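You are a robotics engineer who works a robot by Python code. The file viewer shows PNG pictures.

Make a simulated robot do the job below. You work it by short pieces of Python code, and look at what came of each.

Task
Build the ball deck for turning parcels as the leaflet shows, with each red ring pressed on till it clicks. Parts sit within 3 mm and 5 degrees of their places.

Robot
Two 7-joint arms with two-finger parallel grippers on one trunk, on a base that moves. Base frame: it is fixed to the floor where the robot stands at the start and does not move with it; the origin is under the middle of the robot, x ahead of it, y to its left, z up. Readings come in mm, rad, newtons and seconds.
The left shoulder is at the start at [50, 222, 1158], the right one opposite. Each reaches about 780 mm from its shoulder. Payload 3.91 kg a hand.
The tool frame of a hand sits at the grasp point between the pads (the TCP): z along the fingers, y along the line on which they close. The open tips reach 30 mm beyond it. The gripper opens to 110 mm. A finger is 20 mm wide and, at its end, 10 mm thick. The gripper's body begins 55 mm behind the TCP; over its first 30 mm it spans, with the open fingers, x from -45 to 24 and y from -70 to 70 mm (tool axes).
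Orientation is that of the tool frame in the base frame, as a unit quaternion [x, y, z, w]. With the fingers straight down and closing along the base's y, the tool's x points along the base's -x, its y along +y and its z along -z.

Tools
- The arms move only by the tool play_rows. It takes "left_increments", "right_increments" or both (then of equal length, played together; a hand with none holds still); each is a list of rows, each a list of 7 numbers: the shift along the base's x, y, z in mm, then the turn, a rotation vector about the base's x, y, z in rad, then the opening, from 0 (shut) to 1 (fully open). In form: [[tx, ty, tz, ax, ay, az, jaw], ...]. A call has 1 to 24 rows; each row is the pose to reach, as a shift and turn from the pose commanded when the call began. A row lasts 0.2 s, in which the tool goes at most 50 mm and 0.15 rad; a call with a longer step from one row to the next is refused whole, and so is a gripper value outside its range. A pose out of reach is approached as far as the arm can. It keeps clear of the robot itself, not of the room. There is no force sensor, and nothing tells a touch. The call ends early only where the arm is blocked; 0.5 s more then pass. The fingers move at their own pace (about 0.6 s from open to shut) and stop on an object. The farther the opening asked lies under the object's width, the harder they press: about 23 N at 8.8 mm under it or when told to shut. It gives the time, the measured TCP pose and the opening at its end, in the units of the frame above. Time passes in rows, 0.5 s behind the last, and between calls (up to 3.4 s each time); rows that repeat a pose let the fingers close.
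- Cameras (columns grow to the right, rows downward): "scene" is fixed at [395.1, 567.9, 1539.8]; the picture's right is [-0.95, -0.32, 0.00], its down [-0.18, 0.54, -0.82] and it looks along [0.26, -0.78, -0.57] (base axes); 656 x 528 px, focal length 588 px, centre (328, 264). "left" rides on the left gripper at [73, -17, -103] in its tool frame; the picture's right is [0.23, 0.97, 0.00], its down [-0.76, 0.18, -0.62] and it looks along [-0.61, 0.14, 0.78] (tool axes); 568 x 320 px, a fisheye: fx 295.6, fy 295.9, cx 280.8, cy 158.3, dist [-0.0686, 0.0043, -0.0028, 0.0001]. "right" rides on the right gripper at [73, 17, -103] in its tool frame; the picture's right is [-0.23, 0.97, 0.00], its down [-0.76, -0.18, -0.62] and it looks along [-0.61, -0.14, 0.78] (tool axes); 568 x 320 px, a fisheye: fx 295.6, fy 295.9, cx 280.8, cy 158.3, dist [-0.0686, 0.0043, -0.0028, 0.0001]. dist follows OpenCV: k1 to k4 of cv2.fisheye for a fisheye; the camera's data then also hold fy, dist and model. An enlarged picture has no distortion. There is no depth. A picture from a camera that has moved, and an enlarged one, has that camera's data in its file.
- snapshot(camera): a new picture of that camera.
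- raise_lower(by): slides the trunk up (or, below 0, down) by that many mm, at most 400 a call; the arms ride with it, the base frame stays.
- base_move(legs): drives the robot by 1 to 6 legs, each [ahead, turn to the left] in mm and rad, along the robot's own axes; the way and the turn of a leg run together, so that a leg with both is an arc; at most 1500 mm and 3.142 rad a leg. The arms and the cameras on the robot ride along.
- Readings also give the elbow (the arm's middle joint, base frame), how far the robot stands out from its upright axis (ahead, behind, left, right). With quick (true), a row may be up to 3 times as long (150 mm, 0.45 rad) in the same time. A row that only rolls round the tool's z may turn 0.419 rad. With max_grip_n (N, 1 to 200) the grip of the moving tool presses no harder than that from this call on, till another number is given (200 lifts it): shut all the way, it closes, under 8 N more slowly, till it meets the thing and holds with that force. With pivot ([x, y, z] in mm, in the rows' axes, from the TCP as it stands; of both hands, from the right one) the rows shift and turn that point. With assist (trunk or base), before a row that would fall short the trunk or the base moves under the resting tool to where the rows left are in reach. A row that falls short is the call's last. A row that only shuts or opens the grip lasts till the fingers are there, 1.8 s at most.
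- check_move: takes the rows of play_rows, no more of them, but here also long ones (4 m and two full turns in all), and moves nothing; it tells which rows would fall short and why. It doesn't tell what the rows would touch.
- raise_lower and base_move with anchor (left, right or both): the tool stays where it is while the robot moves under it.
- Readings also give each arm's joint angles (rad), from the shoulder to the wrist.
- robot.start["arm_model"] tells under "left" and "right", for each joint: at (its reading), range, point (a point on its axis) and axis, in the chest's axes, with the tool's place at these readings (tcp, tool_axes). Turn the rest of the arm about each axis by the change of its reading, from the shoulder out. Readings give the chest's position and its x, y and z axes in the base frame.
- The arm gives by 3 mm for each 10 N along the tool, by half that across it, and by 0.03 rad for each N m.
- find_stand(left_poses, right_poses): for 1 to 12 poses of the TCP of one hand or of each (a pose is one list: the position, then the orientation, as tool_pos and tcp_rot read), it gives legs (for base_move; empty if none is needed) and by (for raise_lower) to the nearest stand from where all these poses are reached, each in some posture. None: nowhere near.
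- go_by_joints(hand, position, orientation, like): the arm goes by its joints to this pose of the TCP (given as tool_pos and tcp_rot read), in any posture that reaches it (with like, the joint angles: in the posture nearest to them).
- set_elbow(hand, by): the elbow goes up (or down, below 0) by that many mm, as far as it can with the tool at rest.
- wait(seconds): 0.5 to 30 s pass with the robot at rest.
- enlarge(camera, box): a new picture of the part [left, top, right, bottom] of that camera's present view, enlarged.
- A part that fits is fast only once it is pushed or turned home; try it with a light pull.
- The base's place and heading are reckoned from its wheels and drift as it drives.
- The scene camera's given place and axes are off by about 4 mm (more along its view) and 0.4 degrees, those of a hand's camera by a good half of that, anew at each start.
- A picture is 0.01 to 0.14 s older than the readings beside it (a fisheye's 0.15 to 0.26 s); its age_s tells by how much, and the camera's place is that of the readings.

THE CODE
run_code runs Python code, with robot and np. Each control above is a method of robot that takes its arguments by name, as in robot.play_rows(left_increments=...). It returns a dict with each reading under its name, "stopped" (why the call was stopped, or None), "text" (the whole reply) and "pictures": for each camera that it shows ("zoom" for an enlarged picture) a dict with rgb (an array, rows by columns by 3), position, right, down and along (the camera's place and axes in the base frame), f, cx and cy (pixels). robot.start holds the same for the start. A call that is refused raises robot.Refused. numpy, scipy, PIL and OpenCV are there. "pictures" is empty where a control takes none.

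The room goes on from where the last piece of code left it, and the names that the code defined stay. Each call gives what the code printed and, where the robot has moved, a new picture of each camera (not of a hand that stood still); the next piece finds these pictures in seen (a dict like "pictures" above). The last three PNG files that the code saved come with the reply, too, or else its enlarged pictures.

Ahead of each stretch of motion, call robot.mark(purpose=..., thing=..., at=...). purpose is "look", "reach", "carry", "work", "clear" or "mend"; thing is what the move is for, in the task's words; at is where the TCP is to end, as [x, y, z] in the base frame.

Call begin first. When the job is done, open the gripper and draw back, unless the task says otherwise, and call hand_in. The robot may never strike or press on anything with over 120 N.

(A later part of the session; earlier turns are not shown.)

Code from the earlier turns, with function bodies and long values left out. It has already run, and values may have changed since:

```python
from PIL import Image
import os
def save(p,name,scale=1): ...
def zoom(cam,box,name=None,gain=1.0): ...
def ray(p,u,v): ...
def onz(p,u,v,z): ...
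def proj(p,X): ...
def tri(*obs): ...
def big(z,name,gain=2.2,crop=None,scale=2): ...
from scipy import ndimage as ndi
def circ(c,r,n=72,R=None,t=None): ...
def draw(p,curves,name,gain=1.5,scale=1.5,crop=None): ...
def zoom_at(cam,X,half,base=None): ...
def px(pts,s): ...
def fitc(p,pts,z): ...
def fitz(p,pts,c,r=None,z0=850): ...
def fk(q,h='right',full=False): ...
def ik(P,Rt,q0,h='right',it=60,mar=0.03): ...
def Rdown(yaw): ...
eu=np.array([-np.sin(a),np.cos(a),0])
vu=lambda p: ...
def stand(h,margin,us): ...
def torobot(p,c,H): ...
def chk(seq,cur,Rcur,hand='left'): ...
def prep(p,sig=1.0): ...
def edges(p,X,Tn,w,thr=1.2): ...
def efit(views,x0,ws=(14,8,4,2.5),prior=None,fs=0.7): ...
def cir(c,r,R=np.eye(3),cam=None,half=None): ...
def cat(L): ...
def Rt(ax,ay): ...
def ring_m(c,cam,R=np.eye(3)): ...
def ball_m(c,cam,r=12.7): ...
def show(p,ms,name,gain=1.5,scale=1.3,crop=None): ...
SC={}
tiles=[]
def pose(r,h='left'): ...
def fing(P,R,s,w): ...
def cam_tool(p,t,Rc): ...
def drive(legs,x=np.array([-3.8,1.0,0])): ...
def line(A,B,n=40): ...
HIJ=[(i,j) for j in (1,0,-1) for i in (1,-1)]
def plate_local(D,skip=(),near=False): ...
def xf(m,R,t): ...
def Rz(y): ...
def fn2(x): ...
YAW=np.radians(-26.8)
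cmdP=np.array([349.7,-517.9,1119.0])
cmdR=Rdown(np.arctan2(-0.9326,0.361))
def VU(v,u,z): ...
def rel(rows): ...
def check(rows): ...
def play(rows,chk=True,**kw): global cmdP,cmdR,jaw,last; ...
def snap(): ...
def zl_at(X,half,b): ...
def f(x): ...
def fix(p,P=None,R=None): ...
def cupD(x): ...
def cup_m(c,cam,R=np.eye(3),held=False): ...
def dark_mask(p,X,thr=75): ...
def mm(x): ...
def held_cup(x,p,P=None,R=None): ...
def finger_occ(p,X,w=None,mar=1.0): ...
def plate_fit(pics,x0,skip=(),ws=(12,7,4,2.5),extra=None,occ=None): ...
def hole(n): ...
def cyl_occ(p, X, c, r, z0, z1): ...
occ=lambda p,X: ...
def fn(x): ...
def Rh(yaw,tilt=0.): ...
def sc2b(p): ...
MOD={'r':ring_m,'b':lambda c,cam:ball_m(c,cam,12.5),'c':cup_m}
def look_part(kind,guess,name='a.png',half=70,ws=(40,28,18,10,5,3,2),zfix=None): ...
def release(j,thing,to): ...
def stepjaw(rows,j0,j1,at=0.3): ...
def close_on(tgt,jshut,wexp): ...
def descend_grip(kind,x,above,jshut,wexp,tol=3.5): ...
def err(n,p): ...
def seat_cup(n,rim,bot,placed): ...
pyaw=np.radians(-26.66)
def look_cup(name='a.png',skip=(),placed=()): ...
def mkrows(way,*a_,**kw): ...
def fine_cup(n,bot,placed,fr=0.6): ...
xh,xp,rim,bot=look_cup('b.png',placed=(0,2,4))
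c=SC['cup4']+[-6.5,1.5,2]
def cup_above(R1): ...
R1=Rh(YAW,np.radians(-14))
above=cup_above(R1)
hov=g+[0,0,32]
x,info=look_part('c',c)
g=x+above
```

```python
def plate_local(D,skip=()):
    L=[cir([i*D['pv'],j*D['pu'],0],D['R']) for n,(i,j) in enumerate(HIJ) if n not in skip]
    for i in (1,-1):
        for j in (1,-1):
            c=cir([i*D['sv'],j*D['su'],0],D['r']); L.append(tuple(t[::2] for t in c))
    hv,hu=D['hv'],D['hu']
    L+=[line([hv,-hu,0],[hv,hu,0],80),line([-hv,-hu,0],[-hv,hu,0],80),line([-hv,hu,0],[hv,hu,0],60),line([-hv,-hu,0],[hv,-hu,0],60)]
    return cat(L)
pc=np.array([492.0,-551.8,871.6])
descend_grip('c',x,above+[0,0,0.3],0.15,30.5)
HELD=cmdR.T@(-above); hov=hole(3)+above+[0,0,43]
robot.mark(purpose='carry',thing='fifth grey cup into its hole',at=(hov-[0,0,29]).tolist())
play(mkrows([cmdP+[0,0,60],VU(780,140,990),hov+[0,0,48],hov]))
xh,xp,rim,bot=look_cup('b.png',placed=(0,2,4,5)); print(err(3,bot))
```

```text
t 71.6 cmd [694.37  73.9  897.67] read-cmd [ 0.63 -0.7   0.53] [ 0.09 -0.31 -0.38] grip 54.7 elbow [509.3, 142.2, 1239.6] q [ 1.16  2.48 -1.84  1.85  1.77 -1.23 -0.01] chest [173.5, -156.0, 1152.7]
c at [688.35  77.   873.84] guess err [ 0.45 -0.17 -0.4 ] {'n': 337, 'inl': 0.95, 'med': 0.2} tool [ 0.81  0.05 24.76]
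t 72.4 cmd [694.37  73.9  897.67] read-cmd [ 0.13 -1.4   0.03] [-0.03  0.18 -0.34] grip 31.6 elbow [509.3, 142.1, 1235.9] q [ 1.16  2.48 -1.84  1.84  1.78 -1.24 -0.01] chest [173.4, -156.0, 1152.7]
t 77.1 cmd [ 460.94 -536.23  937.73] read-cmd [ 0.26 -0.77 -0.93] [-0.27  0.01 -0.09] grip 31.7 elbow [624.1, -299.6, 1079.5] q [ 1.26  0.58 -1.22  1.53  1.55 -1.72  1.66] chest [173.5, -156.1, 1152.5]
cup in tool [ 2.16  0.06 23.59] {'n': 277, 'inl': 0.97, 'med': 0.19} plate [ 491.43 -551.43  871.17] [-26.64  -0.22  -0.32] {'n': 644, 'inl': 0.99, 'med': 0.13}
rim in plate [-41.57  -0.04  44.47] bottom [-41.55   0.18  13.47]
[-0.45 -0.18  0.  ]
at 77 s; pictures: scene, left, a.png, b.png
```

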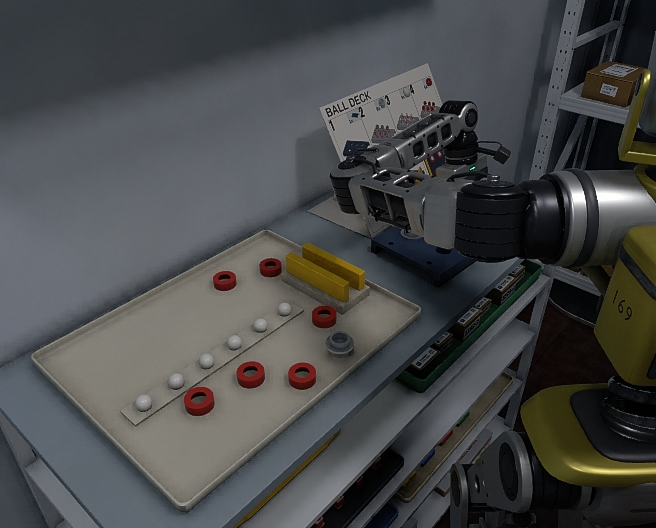

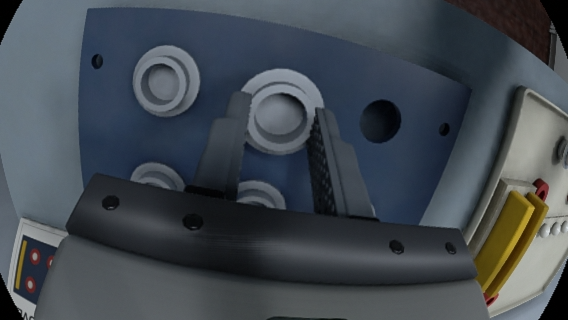

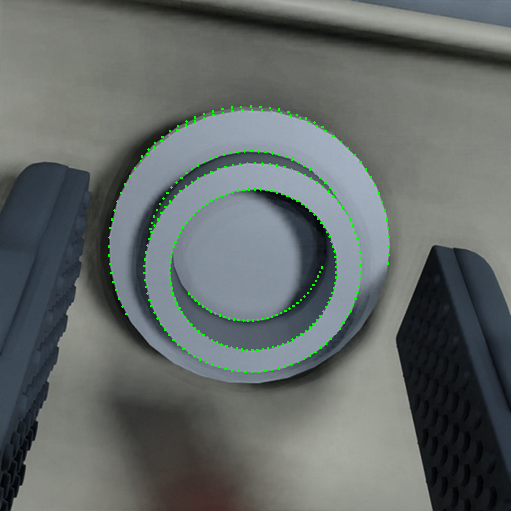

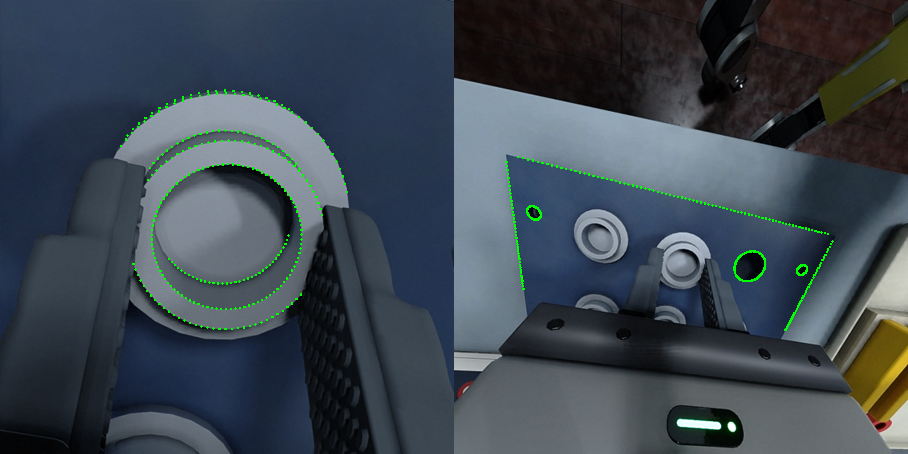

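```python
def fine_cup(n,placed,fr=0.6):
    global xh,xp,rim,bot
    d=fr*Rz(pyaw)@err(n,bot)
    play(mkrows([cmdP+d+[0,0,-(bot[2]-3.5)]],vmax=8,acc=4,soft=1.6))
    xh,xp,rim,bot=look_cup('b.png',placed=placed); print('left over',err(n,bot))
    if np.abs(err(n,bot)).max()>2.2: raise RuntimeError('off')
    e=err(n,bot); seat_cup(n,rim,bot+0.3*e,placed)
fine_cup(3,(0,2,4,5),0.5)
c=SC['cup3']+[-4.5,2,2]; g=c+above; hov=g+[0,0,32]
for mid in (VU(690,-40,972),VU(730,-20,972)):
    rows=mkrows([cmdP+[0,0,65],mid,hov+[0,0,36],hov],j0=0.5)
    back=mkrows([g+[0,0,85],mid+[0,0,15],hole(1)+above+[0,0,91],hole(1)+above+[0,0,43]],P=g)
    print(len(rows),check(rows[1::2]+[(g,cmdR,.5)]+back[1::2]+[back[-1]])[:130])
```

```text
t 78.1 cmd [ 460.7  -536.2   927.76] read-cmd [ 0.7  -0.9  -0.56] [-0.14  0.09 -0.1 ] grip 31.7 elbow [624.4, -296.5, 1073.8] q [ 1.24  0.58 -1.22  1.53  1.53 -1.7   1.64] chest [173.5, -156.1, 1152.5]
cup in tool [ 2.16  0.06 23.58] {'n': 280, 'inl': 0.97, 'med': 0.19} plate [ 490.11 -551.54  872.35] [-26.69  -0.25  -0.35] {'n': 611, 'inl': 0.99, 'med': 0.12}
rim in plate [-40.72   0.52  33.35] bottom [-40.73   0.75   2.35]
left over [-1.27 -0.75  0.  ]
t 79.4 cmd [ 459.67 -536.27  907.61] read-cmd [0.93 0.67 0.29] [-0.27  0.01 -0.09] grip 31.7 elbow [625.3, -295.1, 1065.8] q [ 1.21  0.58 -1.23  1.53  1.5  -1.67  1.64] chest [173.5, -156.1, 1152.5]
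cup in tool [ 2.17  0.06 23.57] {'n': 271, 'inl': 0.97, 'med': 0.18} plate [ 490.68 -552.37  870.99] [-26.64  -0.22  -0.31] {'n': 566, 'inl': 0.98, 'med': 0.14}
rim in plate [-42.65   0.55  14.55] bottom [-42.63   0.76 -16.45]
16 every row is in reach
17 every row is in reach
at 79 s; pictures: scene, left, b.png
```

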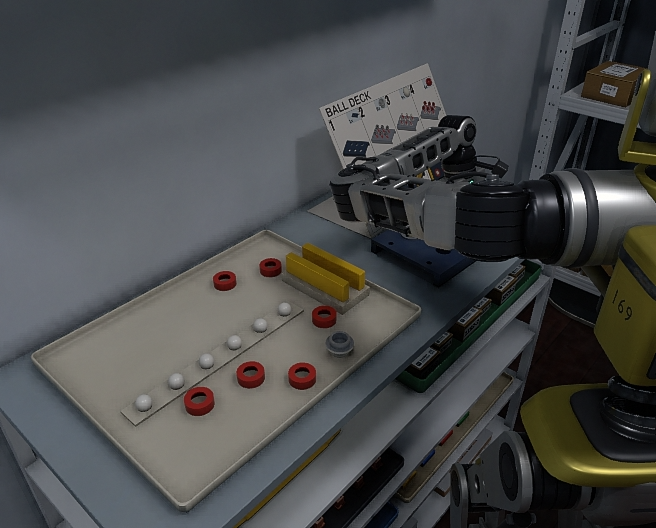

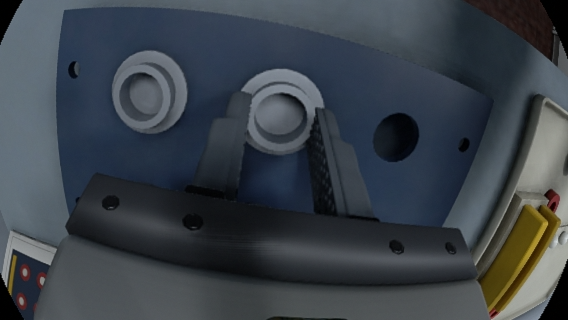

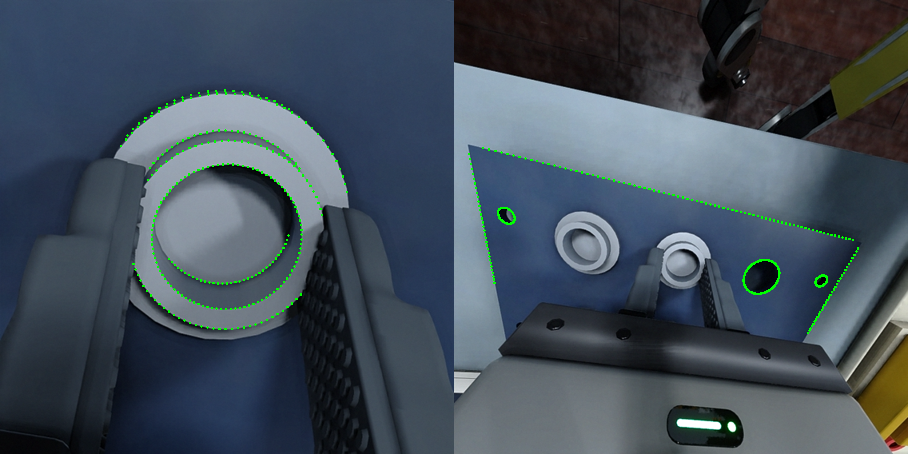

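```python
release(0.5,'fifth grey cup',cmdP)
robot.mark(purpose='reach',thing='sixth grey cup',at=g.tolist())
play(mkrows([cmdP+[0,0,65],VU(690,-40,972),hov+[0,0,36],hov]))
x,info=look_part('c',c)
```

```text
t 80.1 cmd [ 459.67 -536.27  907.61] read-cmd [0.93 0.87 0.19] [-0.27  0.01 -0.09] grip 54.6 elbow [625.3, -295.1, 1065.8] q [ 1.21  0.58 -1.23  1.53  1.5  -1.67  1.64] chest [173.4, -156.0, 1152.5]
t 83.5 cmd [ 612.06 -142.1   929.13] read-cmd [ 1.24 -1.7  -0.73] [-0.14  0.09 -0.1 ] grip 54.6 elbow [589.3, 92.8, 1229.7] q [ 1.06  2.17 -1.45  2.35  1.76 -1.31  0.87] chest [173.5, -156.0, 1152.8]
c at [ 605.63 -137.78  874.7 ] guess err [0.05 1.05 0.7 ] {'n': 327, 'inl': 0.89, 'med': 0.26} tool [-5.71  0.96 54.67]
at 84 s; pictures: scene, left, a.png
```

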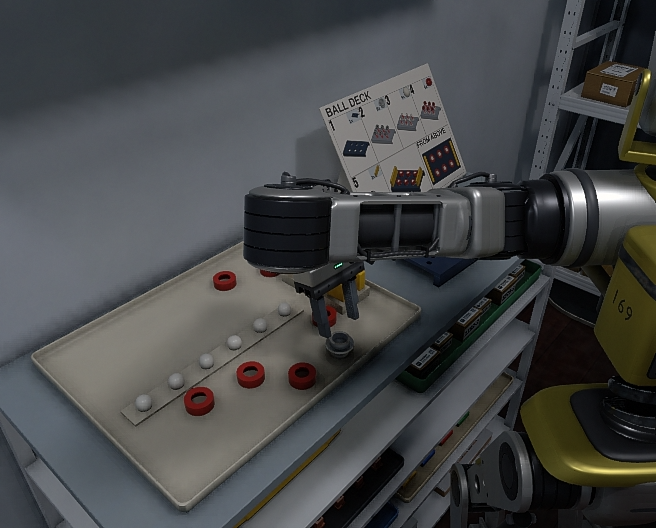

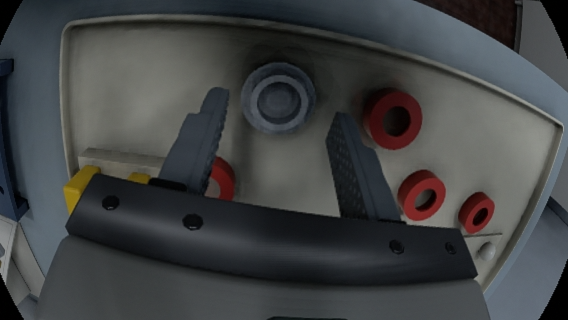

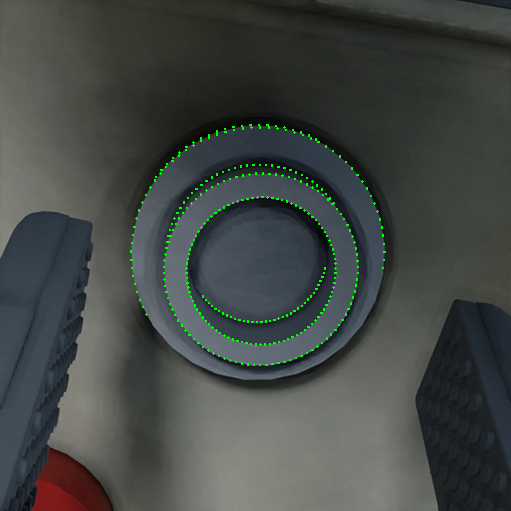

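```python
L=fix(snap()); p=SC['ring3']+[-5,3,3]; vr=fix(zl_at(p,45,L))
def rD(x):
    c=x[:3]; cam=vr['position']; return cat([cir(c,x[3]),cir(c,x[4]),cir(c-[0,0,x[5]],x[3],np.eye(3),cam,(.4,1.1))])
xr,info=efit([(vr,lambda x:ring_m(x,vr['position']))],p,ws=(30,20,10,5,3)); print(xr,info)
xr,info=efit([(vr,rD)],[*xr,22.3,12,16.7],ws=(4,3,2),prior=lambda x:(x[2]-861.2)*3); print(xr,info); show(vr,[rD(xr)],'c.png',2.2,1.4)
descend_grip('c',x,above+[0,0,0.3],0.15,30.5)
HELD=cmdR.T@(-above); pc=np.array([491.2,-551.9,871.5]); hov=hole(1)+above+[0,0,43]
robot.mark(purpose='carry',thing='sixth grey cup into its hole',at=(hov-[0,0,29]).tolist())
play(mkrows([cmdP+[0,0,85],VU(690,-40,988),hov+[0,0,48],hov]))
xh,xp,rim,bot=look_cup('b.png',placed=(0,2,3,4,5)); print(err(1,bot))
```

```text
[642.56 -57.65 860.16] {'n': 225, 'inl': 0.88, 'med': 0.28}
[642.1  -58.08 861.2   22.24  11.94  15.64] {'n': 224, 'inl': 0.92, 'med': 0.3}
t 84.8 cmd [ 612.11 -141.06  898.13] read-cmd [ 0.79 -1.94 -0.13] [-0.03  0.07 -0.12] grip 54.6 elbow [603.2, 83.5, 1221.5] q [ 1.05  2.12 -1.55  2.33  1.68 -1.23  0.88] chest [173.3, -155.8, 1151.4]
c at [ 605.15 -137.45  875.36] guess err [-0.49  0.33  0.66] {'n': 335, 'inl': 0.9, 'med': 0.32} tool [ 2.1   0.08 23.99]
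t 85.4 cmd [ 612.11 -141.06  898.13] read-cmd [ 0.79 -1.84 -0.23] [-0.03  0.07 -0.12] grip 30.1 elbow [600.3, 87.0, 1220.6] q [ 1.05  2.12 -1.55  2.33  1.68 -1.23  0.88] chest [173.3, -155.8, 1151.4]
t 88.7 cmd [ 493.8  -469.3   937.63] read-cmd [ 1.7   1.5  -1.23] [-0.03  0.07 -0.12] grip 30.0 elbow [664.5, -233.7, 1067.2] q [ 1.14  0.82 -1.12  1.81  1.57 -1.74  1.68] chest [172.8, -156.7, 1152.2]
cup in tool [ 2.32  0.09 23.88] {'n': 276, 'inl': 0.96, 'med': 0.21} plate [ 491.17 -554.25  871.59] [-26.73  -0.42  -0.65] {'n': 287, 'inl': 0.98, 'med': 0.08}
rim in plate [-43.29  77.09  44.13] bottom [-43.44  77.04  13.13]
[ 1.44 -2.04  0.  ]
at 89 s; pictures: scene, left, c.png, a.png, b.png
```

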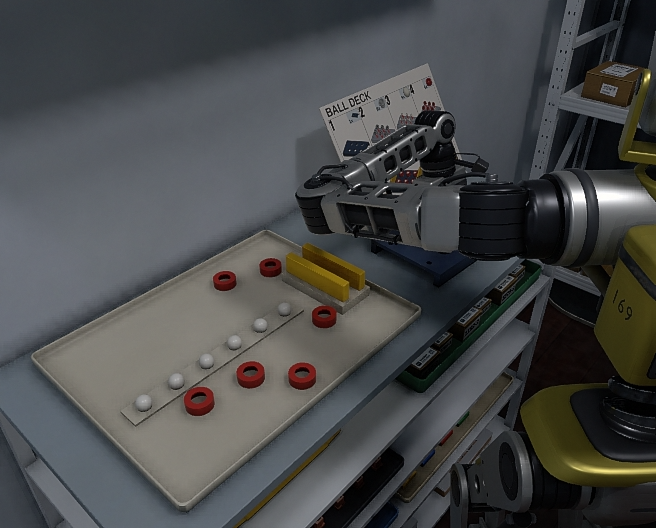

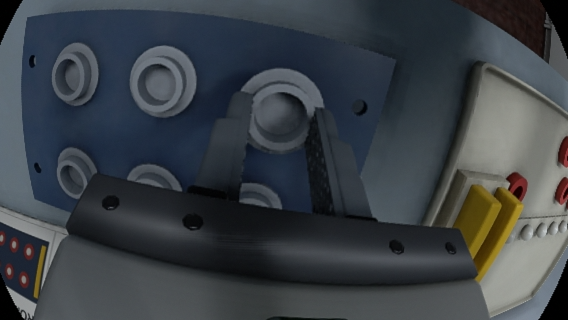

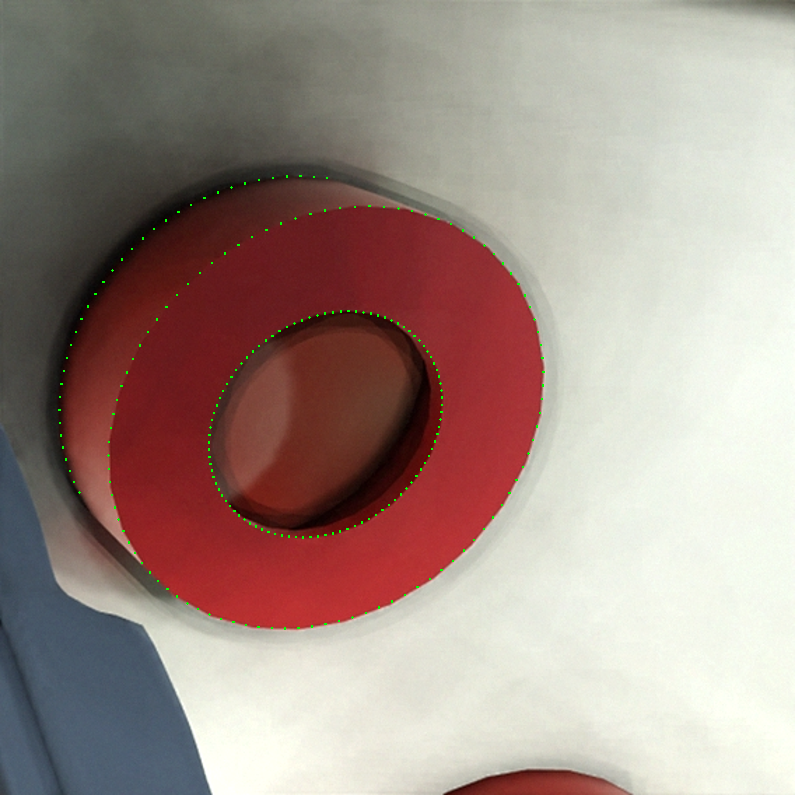

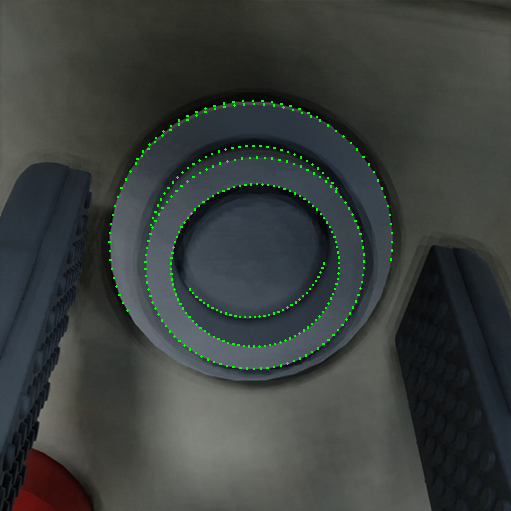

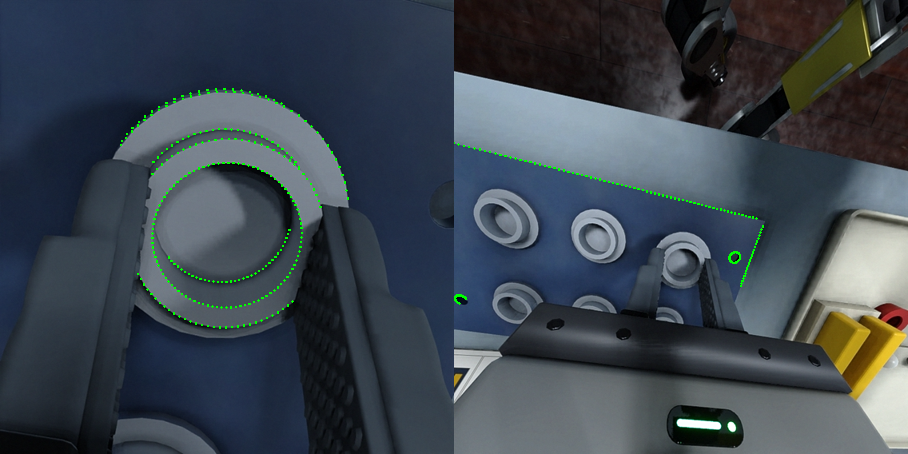

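```python
def plate_views(L):
    V=[fix(zoom('left',[60,0,500,200]))]
    for i in (1,-1):
        for j in (1,-1):
            X=pc+Rz(pyaw)@np.array([i*66.,j*138.,0]); u,v=proj(L,X)[0]
            if 15<u<553 and 0<v<215 and not finger_occ(L,X[None])[0]:
                h=int(np.clip(295*42/np.linalg.norm(X-L['position']),30,70)); u=int(u);v=int(v)
                V.append(fix(zoom('left',[max(u-h,0),max(v-h,0),min(u+h,568),min(v+h,320)])))
    return V
def look_cup(name='a.png',skip=(),placed=()):
    L=fix(snap()); v=fix(zl_at(cmdP+cmdR@HELD,75,L)); W=plate_views(L)
    xh,i1=efit([(v,lambda x:held_cup(x,v))],[*(cmdP+cmdR@HELD),0,0],ws=(20,12,6,3,2))
    def occ(p,X):
        o=finger_occ(p,X,mar=2)|cyl_occ(p,X,xh[:3],25.5,xh[2]-14,xh[2]-10)|cyl_occ(p,X,xh[:3],19,xh[2]-10,xh[2])|cyl_occ(p,X,xh[:3],17,max(xh[2]-31,pc[2]+1),xh[2]-12)
        for n in placed: o|=cyl_occ(p,X,hole(n),26,pc[2]+2,pc[2]+4)|cyl_occ(p,X,hole(n),19.5,pc[2]+4,pc[2]+14)
        return o
    sk=tuple(skip)+tuple(placed)
    xp,i2,V=plate_fit(W[:1],[*pc,pyaw,0,0],skip=sk,occ=occ,ws=(10,6,3))
    xp,i2,V=plate_fit(W,xp,skip=sk,occ=occ,ws=(8,4,2.5,2))
    Rp=Rt(xp[4],xp[5])@Rz(xp[3]); ax=Rt(*xh[3:5])[:,2]
    print('cup in tool',cmdR.T@(xh[:3]-cmdP),i1,'plate',xp[:3],np.degrees(xp[3:]),i2)
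    rim=Rp.T@(xh[:3]-xp[:3]); bot=Rp.T@(xh[:3]-31*ax-xp[:3]); print('rim in plate',rim,'bottom',bot)
    tiles([(v,[held_cup(xh,v)])]+[(p,[f(xp)]) for p,f in V],name)
    return xh,xp,rim,bot
def tiles(items,name,scale=0.6,gain=1.7):
    T=[]
    for p,ms in items: show(p,ms,'t1.png',gain,scale); T.append(np.array(Image.open('t1.png')))
    os.remove('t1.png'); Image.fromarray(np.hstack(T)).save(name)
xh,xp,rim,bot=look_cup('b.png',placed=(0,2,3,4,5)); print(err(1,bot))
```

```text
cup in tool [ 2.32  0.09 23.89] {'n': 276, 'inl': 0.96, 'med': 0.21} plate [ 491.19 -554.15  871.79] [-26.74  -0.41  -0.39] {'n': 360, 'inl': 0.85, 'med': 0.15}
rim in plate [-43.47  76.9   43.89] bottom [-43.48  76.91  12.89]
[ 1.48 -1.91  0.  ]
at 89 s; pictures: b.png
```

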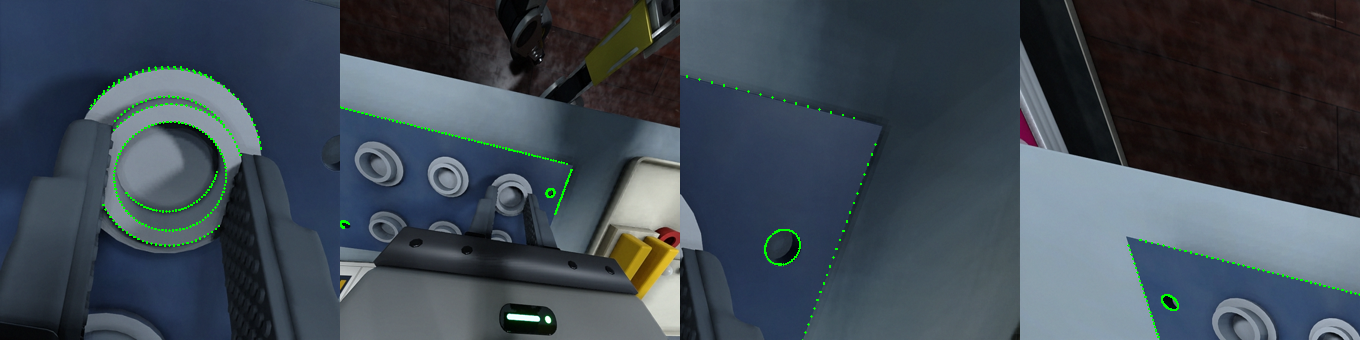

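```python
fine_cup(1,(0,2,3,4,5),0.6)
```

```text
t 89.6 cmd [ 494.08 -470.72  928.23] read-cmd [ 0.52 -0.48 -1.63] [-0.03  0.07 -0.12] grip 30.0 elbow [661.3, -235.8, 1068.9] q [ 1.13  0.81 -1.12  1.79  1.55 -1.73  1.66] chest [172.8, -156.7, 1152.2]
cup in tool [ 2.31  0.09 23.9 ] {'n': 277, 'inl': 0.95, 'med': 0.22} plate [ 490.8  -552.52  870.95] [-26.72  -0.67  -0.48] {'n': 350, 'inl': 0.9, 'med': 0.22}
rim in plate [-41.42  74.4   35.69] bottom [-41.55  74.53   4.69]
left over [-0.45  0.47  0.  ]
t 90.7 cmd [ 493.94 -470.28  905.75] read-cmd [ 0.76 -0.72  1.45] [-0.03  0.07 -0.12] grip 30.1 elbow [656.7, -234.7, 1059.2] q [ 1.09  0.81 -1.14  1.78  1.51 -1.69  1.64] chest [173.8, -154.9, 1152.3]
cup in tool [ 2.31  0.08 23.91] {'n': 266, 'inl': 0.96, 'med': 0.18} plate [ 490.53 -550.93  863.09] [-26.89   1.23  -1.48] {'n': 223, 'inl': 0.91, 'med': 0.2}
rim in plate [-41.19  74.13  18.29] bottom [-41.33  73.09 -12.7 ]
Traceback (most recent call last):
  File "code58", line 2, in <module>
    fine_cup(1,(0,2,3,4,5),0.6)
    ~~~~~~~~^^^^^^^^^^^^^^^^^^^
  File "code54", line 8, in fine_cup
    e=err(n,bot); seat_cup(n,rim,bot+0.3*e,placed)
                  ~~~~~~~~^^^^^^^^^^^^^^^^^^^^^^^^
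  File "code42", line 6, in seat_cup
    if abs(rim[2]-14.3)>0.7 or np.abs(err(n,rim)).max()>1.5: raise RuntimeError('not seated')
                                                             ^^^^^^^^^^^^^^^^^^^^^^^^^^^^^^^^
RuntimeError: not seated
at 91 s; pictures: scene, left, b.png
```

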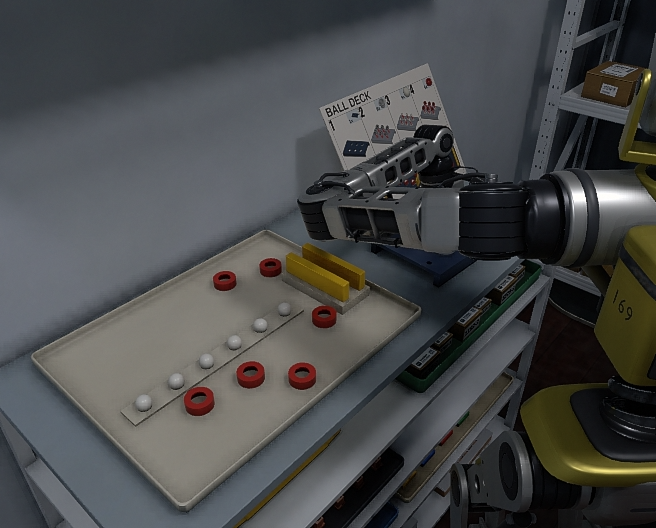

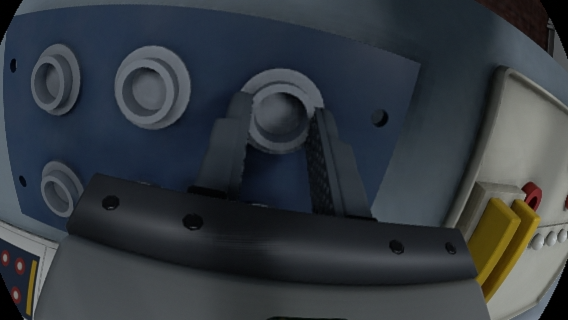

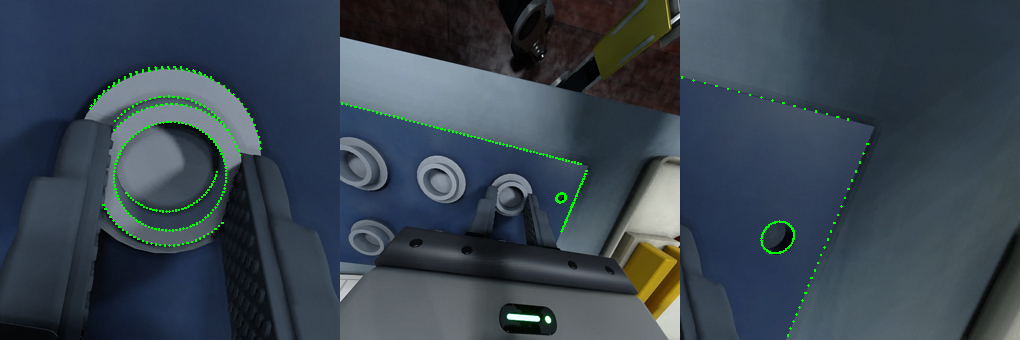

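```python
print('held',xh[:3])
for n in (3,5):
    x,info=look_part('c',hole(n)+[0,0,12.5],name='a.png' if n==3 else None,half=55)
```

```text
held [ 486.96 -467.03  905.61]
c at [ 452.54 -531.84  882.33] guess err [-1.13  1.21 -1.67] {'n': 337, 'inl': 0.97, 'med': 0.28} tool [  3.27 -73.61  24.95]
c at [ 419.65 -599.68  882.56] guess err [-0.37  0.4  -1.44] {'n': 336, 'inl': 0.97, 'med': 0.14} tool [   2.13 -149.     24.43]
at 91 s; pictures: a.png
```

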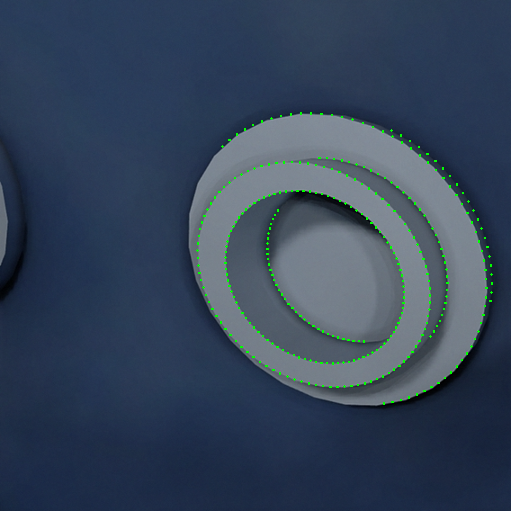

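```python
pc=np.array([491.3,-551.9,871.3])
BA=np.array([0,0,25.5])
def ball_guess(i): return np.r_[SC['ball%d'%i][:2]+[-5.5,2.0],856.5]
c=ball_guess(5); hov=c+BA+[0,0,34]; R1=Rh(YAW)
release(0.43,'sixth grey cup',cmdP)
robot.mark(purpose='reach',thing='first ball',at=(c+BA).tolist())
play(mkrows([cmdP+[0,0,62],hov+[0,0,50],hov],R1,rf=(.2,.75)))
x,info=look_part('b',c,half=55)
```

```text
t 91.5 cmd [ 493.94 -470.28  905.75] read-cmd [ 0.46 -1.02 -0.15] [ 0.11  0.15 -0.13] grip 47.0 elbow [658.0, -234.5, 1055.5] q [ 1.09  0.81 -1.14  1.78  1.51 -1.69  1.64] chest [173.9, -155.0, 1151.8]
t 94.7 cmd [ 730.02 -199.8   916.  ] read-cmd [ 0.48 -0.9  -0.5 ] [ 0.03  0.11 -0.13] grip 47.0 elbow [636.9, 50.7, 1210.4] q [ 0.97  1.96 -1.32  2.03  1.64 -1.2   0.81] chest [172.6, -155.2, 1150.6]
b at [ 731.59 -199.65  858.22] guess err [1.58 0.16 1.72] {'n': 96, 'inl': 1.0, 'med': 0.14} tool [-1.34  0.85 57.78]
at 95 s; pictures: scene, left, a.png
```

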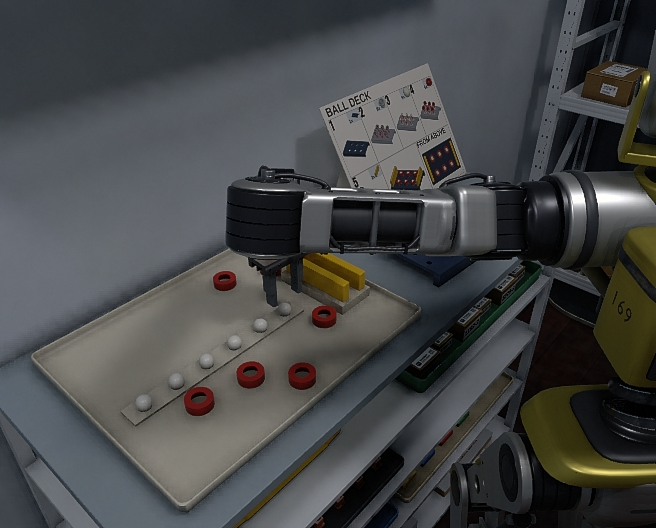

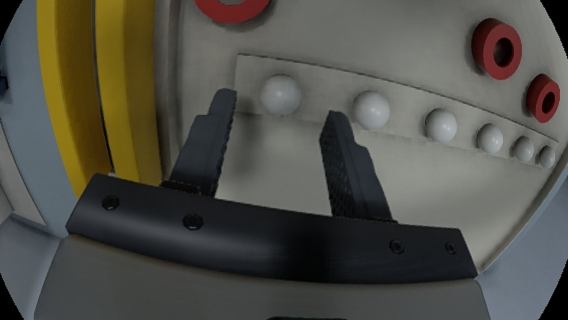

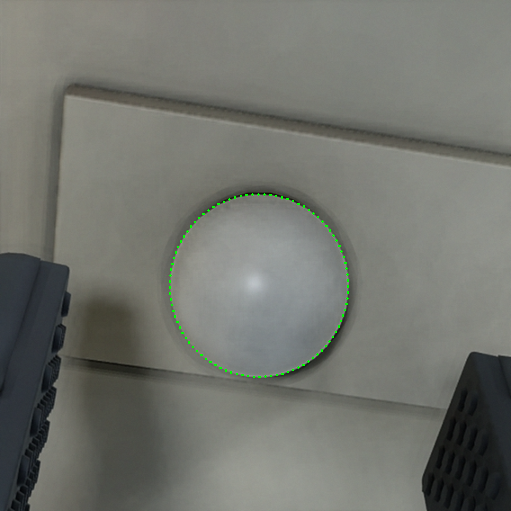

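```python
B=[look_part('b',ball_guess(i)+[1.5,0,1.7],name=None,half=35)[0] for i in (5,4,3,2)]
print([np.linalg.norm(B[i+1]-B[i]).round(2) for i in range(3)])
for i in (2,4): look_part('r',SC['ring%d'%i]+[-4.5,2,2],name='a.png',half=50)
```

```text
b at [ 731.61 -199.65  858.16] guess err [ 0.1   0.15 -0.04] {'n': 96, 'inl': 1.0, 'med': 0.25} tool [-1.36  0.86 57.84]
b at [ 754.68 -145.08  858.43] guess err [-0.91 -0.35  0.23] {'n': 96, 'inl': 1.0, 'med': 0.2} tool [ 2.65 59.96 57.57]
b at [777.83 -90.56 858.49] guess err [-1.69 -1.06  0.29] {'n': 95, 'inl': 0.97, 'med': 0.21} tool [  6.57 119.06  57.51]
b at [800.75 -36.22 858.67] guess err [-2.76 -1.95  0.47] {'n': 95, 'inl': 0.95, 'med': 0.21} tool [ 10.62 177.91  57.33]
[np.float64(59.24), np.float64(59.23), np.float64(58.98)]
r at [ 658.38 -208.39  859.88] guess err [ 1.68 -0.38 -0.12] {'n': 132, 'inl': 0.96, 'med': 0.31} tool [ 60.07 -39.97  56.12]
r at [722.96 -33.58 858.97] guess err [ 0.07 -0.33 -1.03] {'n': 229, 'inl': 0.99, 'med': 0.13} tool [ 81.25 145.19  57.03]
at 95 s; pictures: a.png
```

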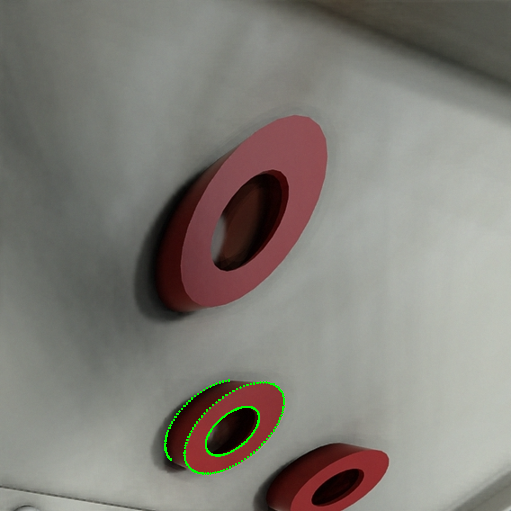

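```python
MOD['b']=lambda c,cam:ball_m(c,cam,12.67)
x,info=look_part('b',x,half=55,name=None)
descend_grip('b',x,BA,0.14,22.5)
xb,info=look_part('b',cmdP-BA,half=60,name='a.png')
```

```text
b at [ 732.65 -199.89  856.04] guess err [ 1.06 -0.25 -2.18] {'n': 96, 'inl': 1.0, 'med': 0.18} tool [-2.39  1.11 59.96]
t 96.3 cmd [ 732.65 -199.89  881.54] read-cmd [ 0.75 -0.31  0.76] [ 0.03  0.11 -0.13] grip 47.0 elbow [643.2, 40.4, 1200.8] q [ 0.93  1.92 -1.39  1.99  1.6  -1.1   0.82] chest [172.7, -155.3, 1150.6]
b at [ 731.59 -200.8   855.39] guess err [-1.06 -0.91 -0.65] {'n': 96, 'inl': 1.0, 'med': 0.13} tool [ 0.53 -1.29 26.15]
t 97.0 cmd [ 731.59 -200.8   880.89] read-cmd [ 0.31 -0.6   0.61] [-0.08  0.14 -0.13] grip 23.9 elbow [643.5, 42.1, 1203.9] q [ 0.93  1.92 -1.39  2.    1.59 -1.1   0.83] chest [172.6, -155.2, 1150.6]
b at [ 731.27 -200.62  856.87] guess err [-0.32  0.19  1.48] {'n': 76, 'inl': 0.95, 'med': 0.2} tool [ 0.37  0.02 24.02]
at 97 s; pictures: scene, left, a.png
```

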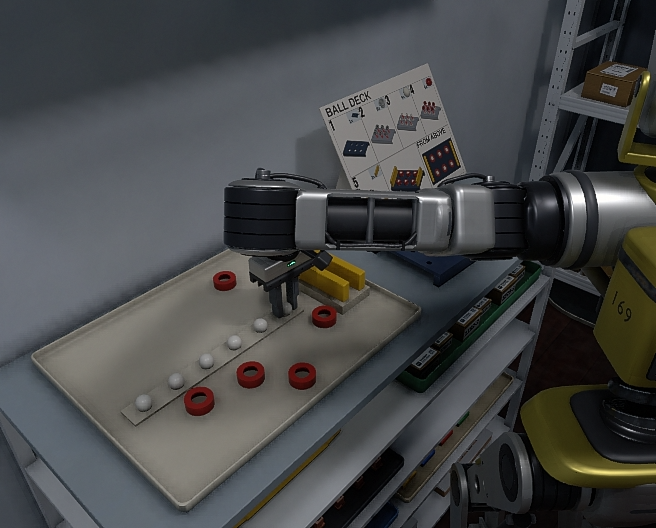

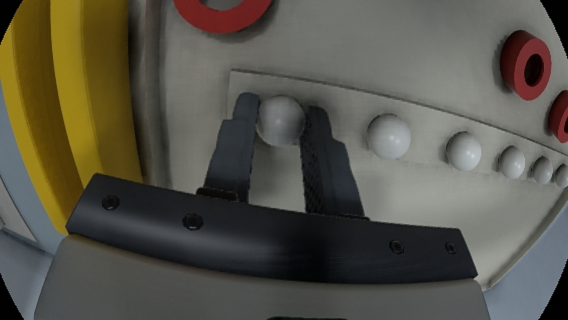

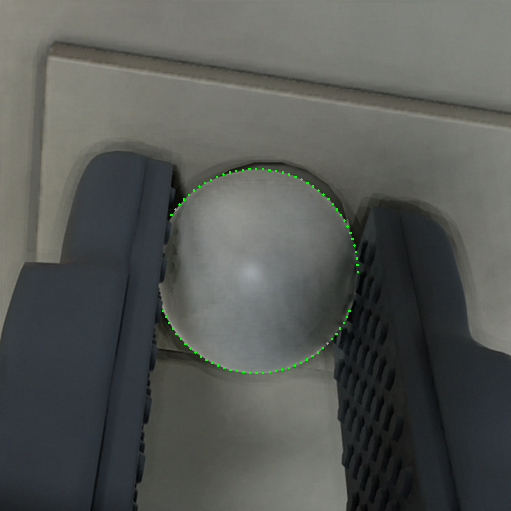

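```python
def sph_occ(p,X,c,r):
    o=p['position']; d=X-o; d=d/np.linalg.norm(d,axis=1,keepdims=True); q=np.array(c)-o
    return np.linalg.norm(np.cross(d,q),axis=1)<r
def coarse(v,X,rng=6,step=0.6):
    g=prep(v); gm=ndi.gaussian_filter(np.minimum(np.sqrt(sum(ndi.sobel(g[...,c],0)**2+ndi.sobel(g[...,c],1)**2 for c in range(3))),40),3.)
    best=None
    for dx in np.arange(-rng,rng+.01,step):
        for dy in np.arange(-rng,rng+.01,step):
            uv=proj(v,X+[dx,dy,0]); s_=ndi.map_coordinates(gm,[uv[:,1],uv[:,0]],order=1).mean()
            if best is None or s_>best[0]: best=(s_,dx,dy)
    return np.array([best[1],best[2],0])
def look_ball(n,name='b.png'):
    L=fix(snap()); g=hole(n)+[0,0,14]; v=fix(zl_at((g+cmdP+cmdR@[0,0,25])/2,70,L))
    def fb(x):
        m=MOD['b'](x,v['position']); return m[0],m[1],m[2]&~finger_occ(v,m[0],mar=0.3)
    xb,i1=efit([(v,fb)],cmdP+cmdR@[0,0,25],ws=(16,10,5,3,2))
    def fc_(x):
        m=cup_m(x,v['position']); return m[0],m[1],m[2]&~finger_occ(v,m[0],mar=1.5)&~sph_occ(v,m[0],xb,14)
    m=fc_(g); g=g+coarse(v,m[0][m[2]])
    xc,i2=efit([(v,fc_)],g,ws=(10,6,3,2))
    print('ball in tool',cmdR.T@(xb-cmdP),i1,'cup',xc,'vs nominal',xc-hole(n),i2,'cup-ball',xc-xb)
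    show(v,[fb(xb),fc_(xc)],name,scale=0.9)
    return xb,xc,i1,i2
def carry_ball(n,nm,mid=()):
    hov=hole(n)+[0,0,14+31+24]
    robot.mark(purpose='carry',thing=nm+' into its cup',at=(hov-[0,0,24]).tolist())
    play(mkrows([cmdP+[0,0,92 if cmdP@eu<200 else 65]]+list(mid)+[hov+[0,0,34],hov]))
    return look_ball(n)
xb,xc,i1,i2=carry_ball(4,'first ball')
```

```text
t 101.1 cmd [ 495.18 -637.77  940.3 ] read-cmd [-0.58 -1.13  1.1 ] [ 0.03  0.11 -0.02] grip 23.7 elbow [567.6, -363.0, 1103.6] q [ 1.37  0.31 -1.25  1.05  1.28 -1.7   1.43] chest [173.4, -155.8, 1150.8]
ball in tool [ 0.28  0.03 24.18] {'n': 72, 'inl': 0.97, 'med': 0.14} cup [ 495.95 -636.73  884.69] vs nominal [ 0.76  1.04 13.39] {'n': 219, 'inl': 0.97, 'med': 0.26} cup-ball [  1.     0.89 -31.42]
at 101 s; pictures: scene, left, b.png
```

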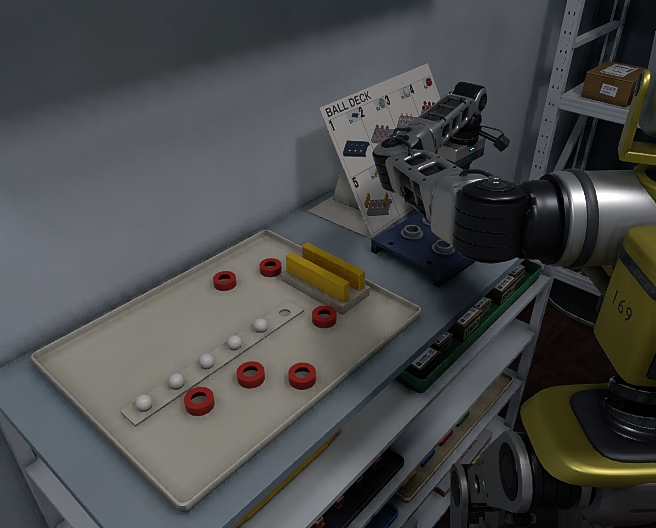

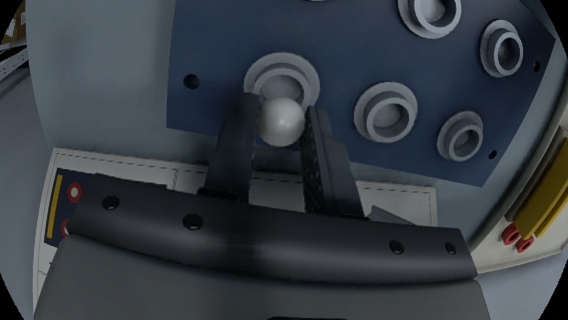

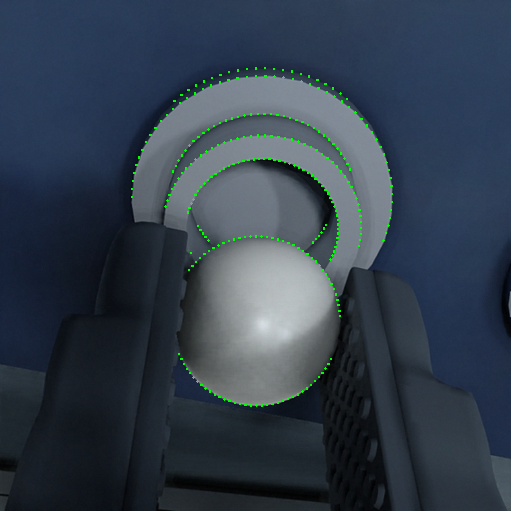

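```python
def drop_ball(n,nm,xb,xc,fr=0.7):
    d=(xc-xb)*[fr,fr,0]; z=0.5*(xc[2]+pc[2]+14)+31.2; t=np.r_[(cmdP+d)[:2],z]
    play(mkrows([t+[0,0,12],t],vmax=10,acc=6,rad=5,soft=3))
    release(0.43,nm,cmdP)
    L=fix(snap()); g=xc-[0,0,1.3]; v=fix(zl_at(g,70,L))
    def fb(x):
        m=MOD['b'](x,v['position']); return m[0],m[1],m[2]&~finger_occ(v,m[0],mar=0.3)
    def fc_(x):
        m=cup_m(x,v['position']); return m[0],m[1],m[2]&~finger_occ(v,m[0],mar=1.5)&~sph_occ(v,m[0],g,14.5)
    m=fc_(xc); x2,i2=efit([(v,fc_)],xc+coarse(v,m[0][m[2]],3,.4),ws=(10,6,3,2))
    x1,i1=efit([(v,fb)],x2-[0,0,1.3],ws=(8,5,3,2)); print('ball rel rim',x1-x2,i1,i2)
    show(v,[fb(x1),fc_(x2)],'b.png',scale=0.8)
drop_ball(4,'first ball',xb,xc)
```

```text
t 102.6 cmd [ 495.88 -637.15  916.2 ] read-cmd [-0.68 -0.95  0.3 ] [-0.08  0.14 -0.13] grip 23.7 elbow [571.1, -358.1, 1085.7] q [ 1.33  0.31 -1.26  1.05  1.25 -1.65  1.42] chest [173.4, -155.7, 1150.8]
t 103.1 cmd [ 495.88 -637.15  916.2 ] read-cmd [ 0.72  0.45 -1.3 ] [-0.   -0.   -0.13] grip 47.6 elbow [572.7, -357.8, 1087.7] q [ 1.33  0.31 -1.26  1.05  1.25 -1.65  1.42] chest [173.4, -155.8, 1150.7]
ball rel rim [ 0.39 -0.47 -2.45] {'n': 90, 'inl': 0.78, 'med': 0.4} {'n': 219, 'inl': 0.96, 'med': 0.29}
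at 103 s; pictures: scene, left, b.png
```

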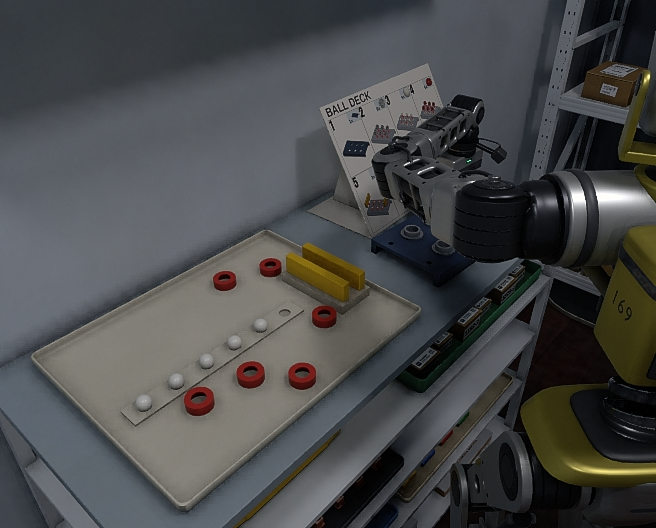

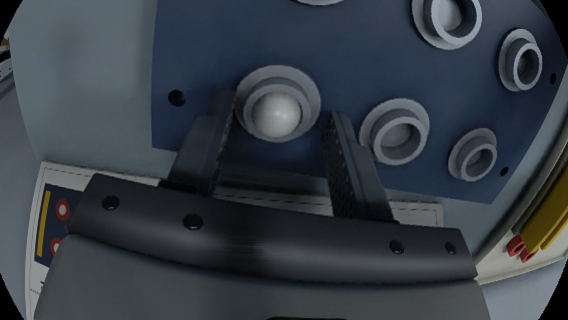

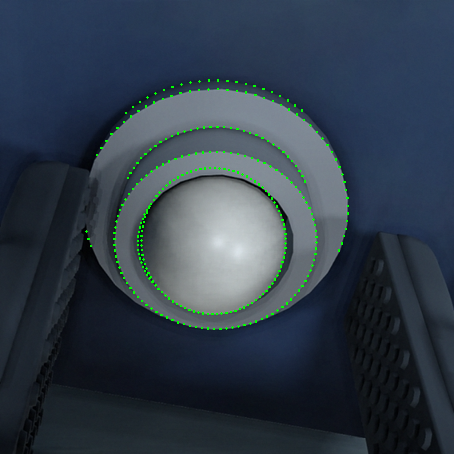

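```python
def ball_guess(i): return np.r_[SC['ball%d'%i][:2]+[-4.2,1.7],856.0]
BA=np.array([0,0,26.0])
def fetch_ball(i,nm,mid=()):
    c=ball_guess(i); hov=c+BA+[0,0,32]
    robot.mark(purpose='reach',thing=nm,at=(c+BA).tolist())
    play(mkrows([cmdP+[0,0,50]]+list(mid)+[hov+[0,0,50],hov]))
    x,info=look_part('b',c,half=55)
    if info['inl']<0.8 or np.abs(x-c).max()>5: raise RuntimeError('ball not where expected')
    descend_grip('b',0.6*x+0.4*c,BA,0.14,23)
def ball_cycle(i,n,nm,mid=()):
    global xb,xc
    fetch_ball(i,nm,mid)
    xb,xc,i1,i2=carry_ball(n,nm,[m+[0,0,8] for m in mid[::-1]])
    if min(i1['inl'],i2['inl'])<0.8 or np.abs((xc-xb)[:2]).max()>4: raise RuntimeError('look')
    drop_ball(n,nm,xb,xc)
ball_cycle(4,5,'second ball',[VU(745,0,968)])
```

```text
t 107.1 cmd [ 755.4  -145.03  914.  ] read-cmd [ 2.5  -1.47  1.3 ] [-0.08  0.14 -0.13] grip 47.6 elbow [611.5, 77.8, 1215.3] q [ 1.08  2.07 -1.47  1.95  1.67 -1.18  0.6 ] chest [172.9, -155.8, 1152.1]
b at [ 754.6  -143.61  852.84] guess err [-0.8   1.43 -3.16] {'n': 96, 'inl': 0.99, 'med': 0.16} tool [ 1.36  0.91 61.16]
t 108.5 cmd [ 754.92 -144.18  880.1 ] read-cmd [-1.22 -0.82 -0.5 ] [-0.08  0.14 -0.13] grip 47.6 elbow [618.8, 72.9, 1204.8] q [ 1.09  2.03 -1.58  1.93  1.62 -1.08  0.62] chest [172.8, -155.8, 1152.5]
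b at [ 754.86 -144.35  856.46] guess err [-0.06 -0.17  2.36] {'n': 96, 'inl': 1.0, 'med': 0.13} tool [-0.02 -0.18 23.64]
t 109.2 cmd [ 754.86 -144.35  882.46] read-cmd [ 0.84 -0.95 -1.66] [-0.08  0.14 -0.13] grip 23.6 elbow [620.8, 69.5, 1204.8] q [ 1.09  2.03 -1.58  1.93  1.62 -1.08  0.62] chest [172.9, -155.8, 1152.5]
t 113.5 cmd [ 420.11 -600.08  940.3 ] read-cmd [ 0.49 -2.12 -1.2 ] [-0.08  0.14 -0.13] grip 23.6 elbow [570.7, -356.3, 1091.8] q [ 1.35  0.32 -1.3   1.36  1.32 -1.72  1.72] chest [173.6, -155.4, 1149.9]
ball in tool [-0.57  0.05 24.78] {'n': 71, 'inl': 0.97, 'med': 0.15} cup [ 422.45 -599.47  886.38] vs nominal [ 2.34  0.61 15.08] {'n': 204, 'inl': 0.97, 'med': 0.22} cup-ball [  1.8    0.83 -29.14]
t 114.8 cmd [ 421.38 -599.5   917.04] read-cmd [-0.28  0.4  -0.74] [-0.08  0.14 -0.13] grip 23.6 elbow [571.9, -354.4, 1079.6] q [ 1.31  0.33 -1.31  1.36  1.29 -1.68  1.72] chest [173.5, -155.3, 1149.9]
t 115.3 cmd [ 421.38 -599.5   917.04] read-cmd [-0.38  0.4  -0.84] [-0.08  0.14 -0.13] grip 46.8 elbow [571.9, -354.4, 1079.6] q [ 1.31  0.33 -1.31  1.36  1.29 -1.68  1.72] chest [173.5, -155.4, 1149.9]
ball rel rim [ 4.48 -0.78 -8.82] {'n': 72, 'inl': 0.67, 'med': 0.74} {'n': 193, 'inl': 0.96, 'med': 0.3}
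at 115 s; pictures: scene, left, a.png, b.png
```

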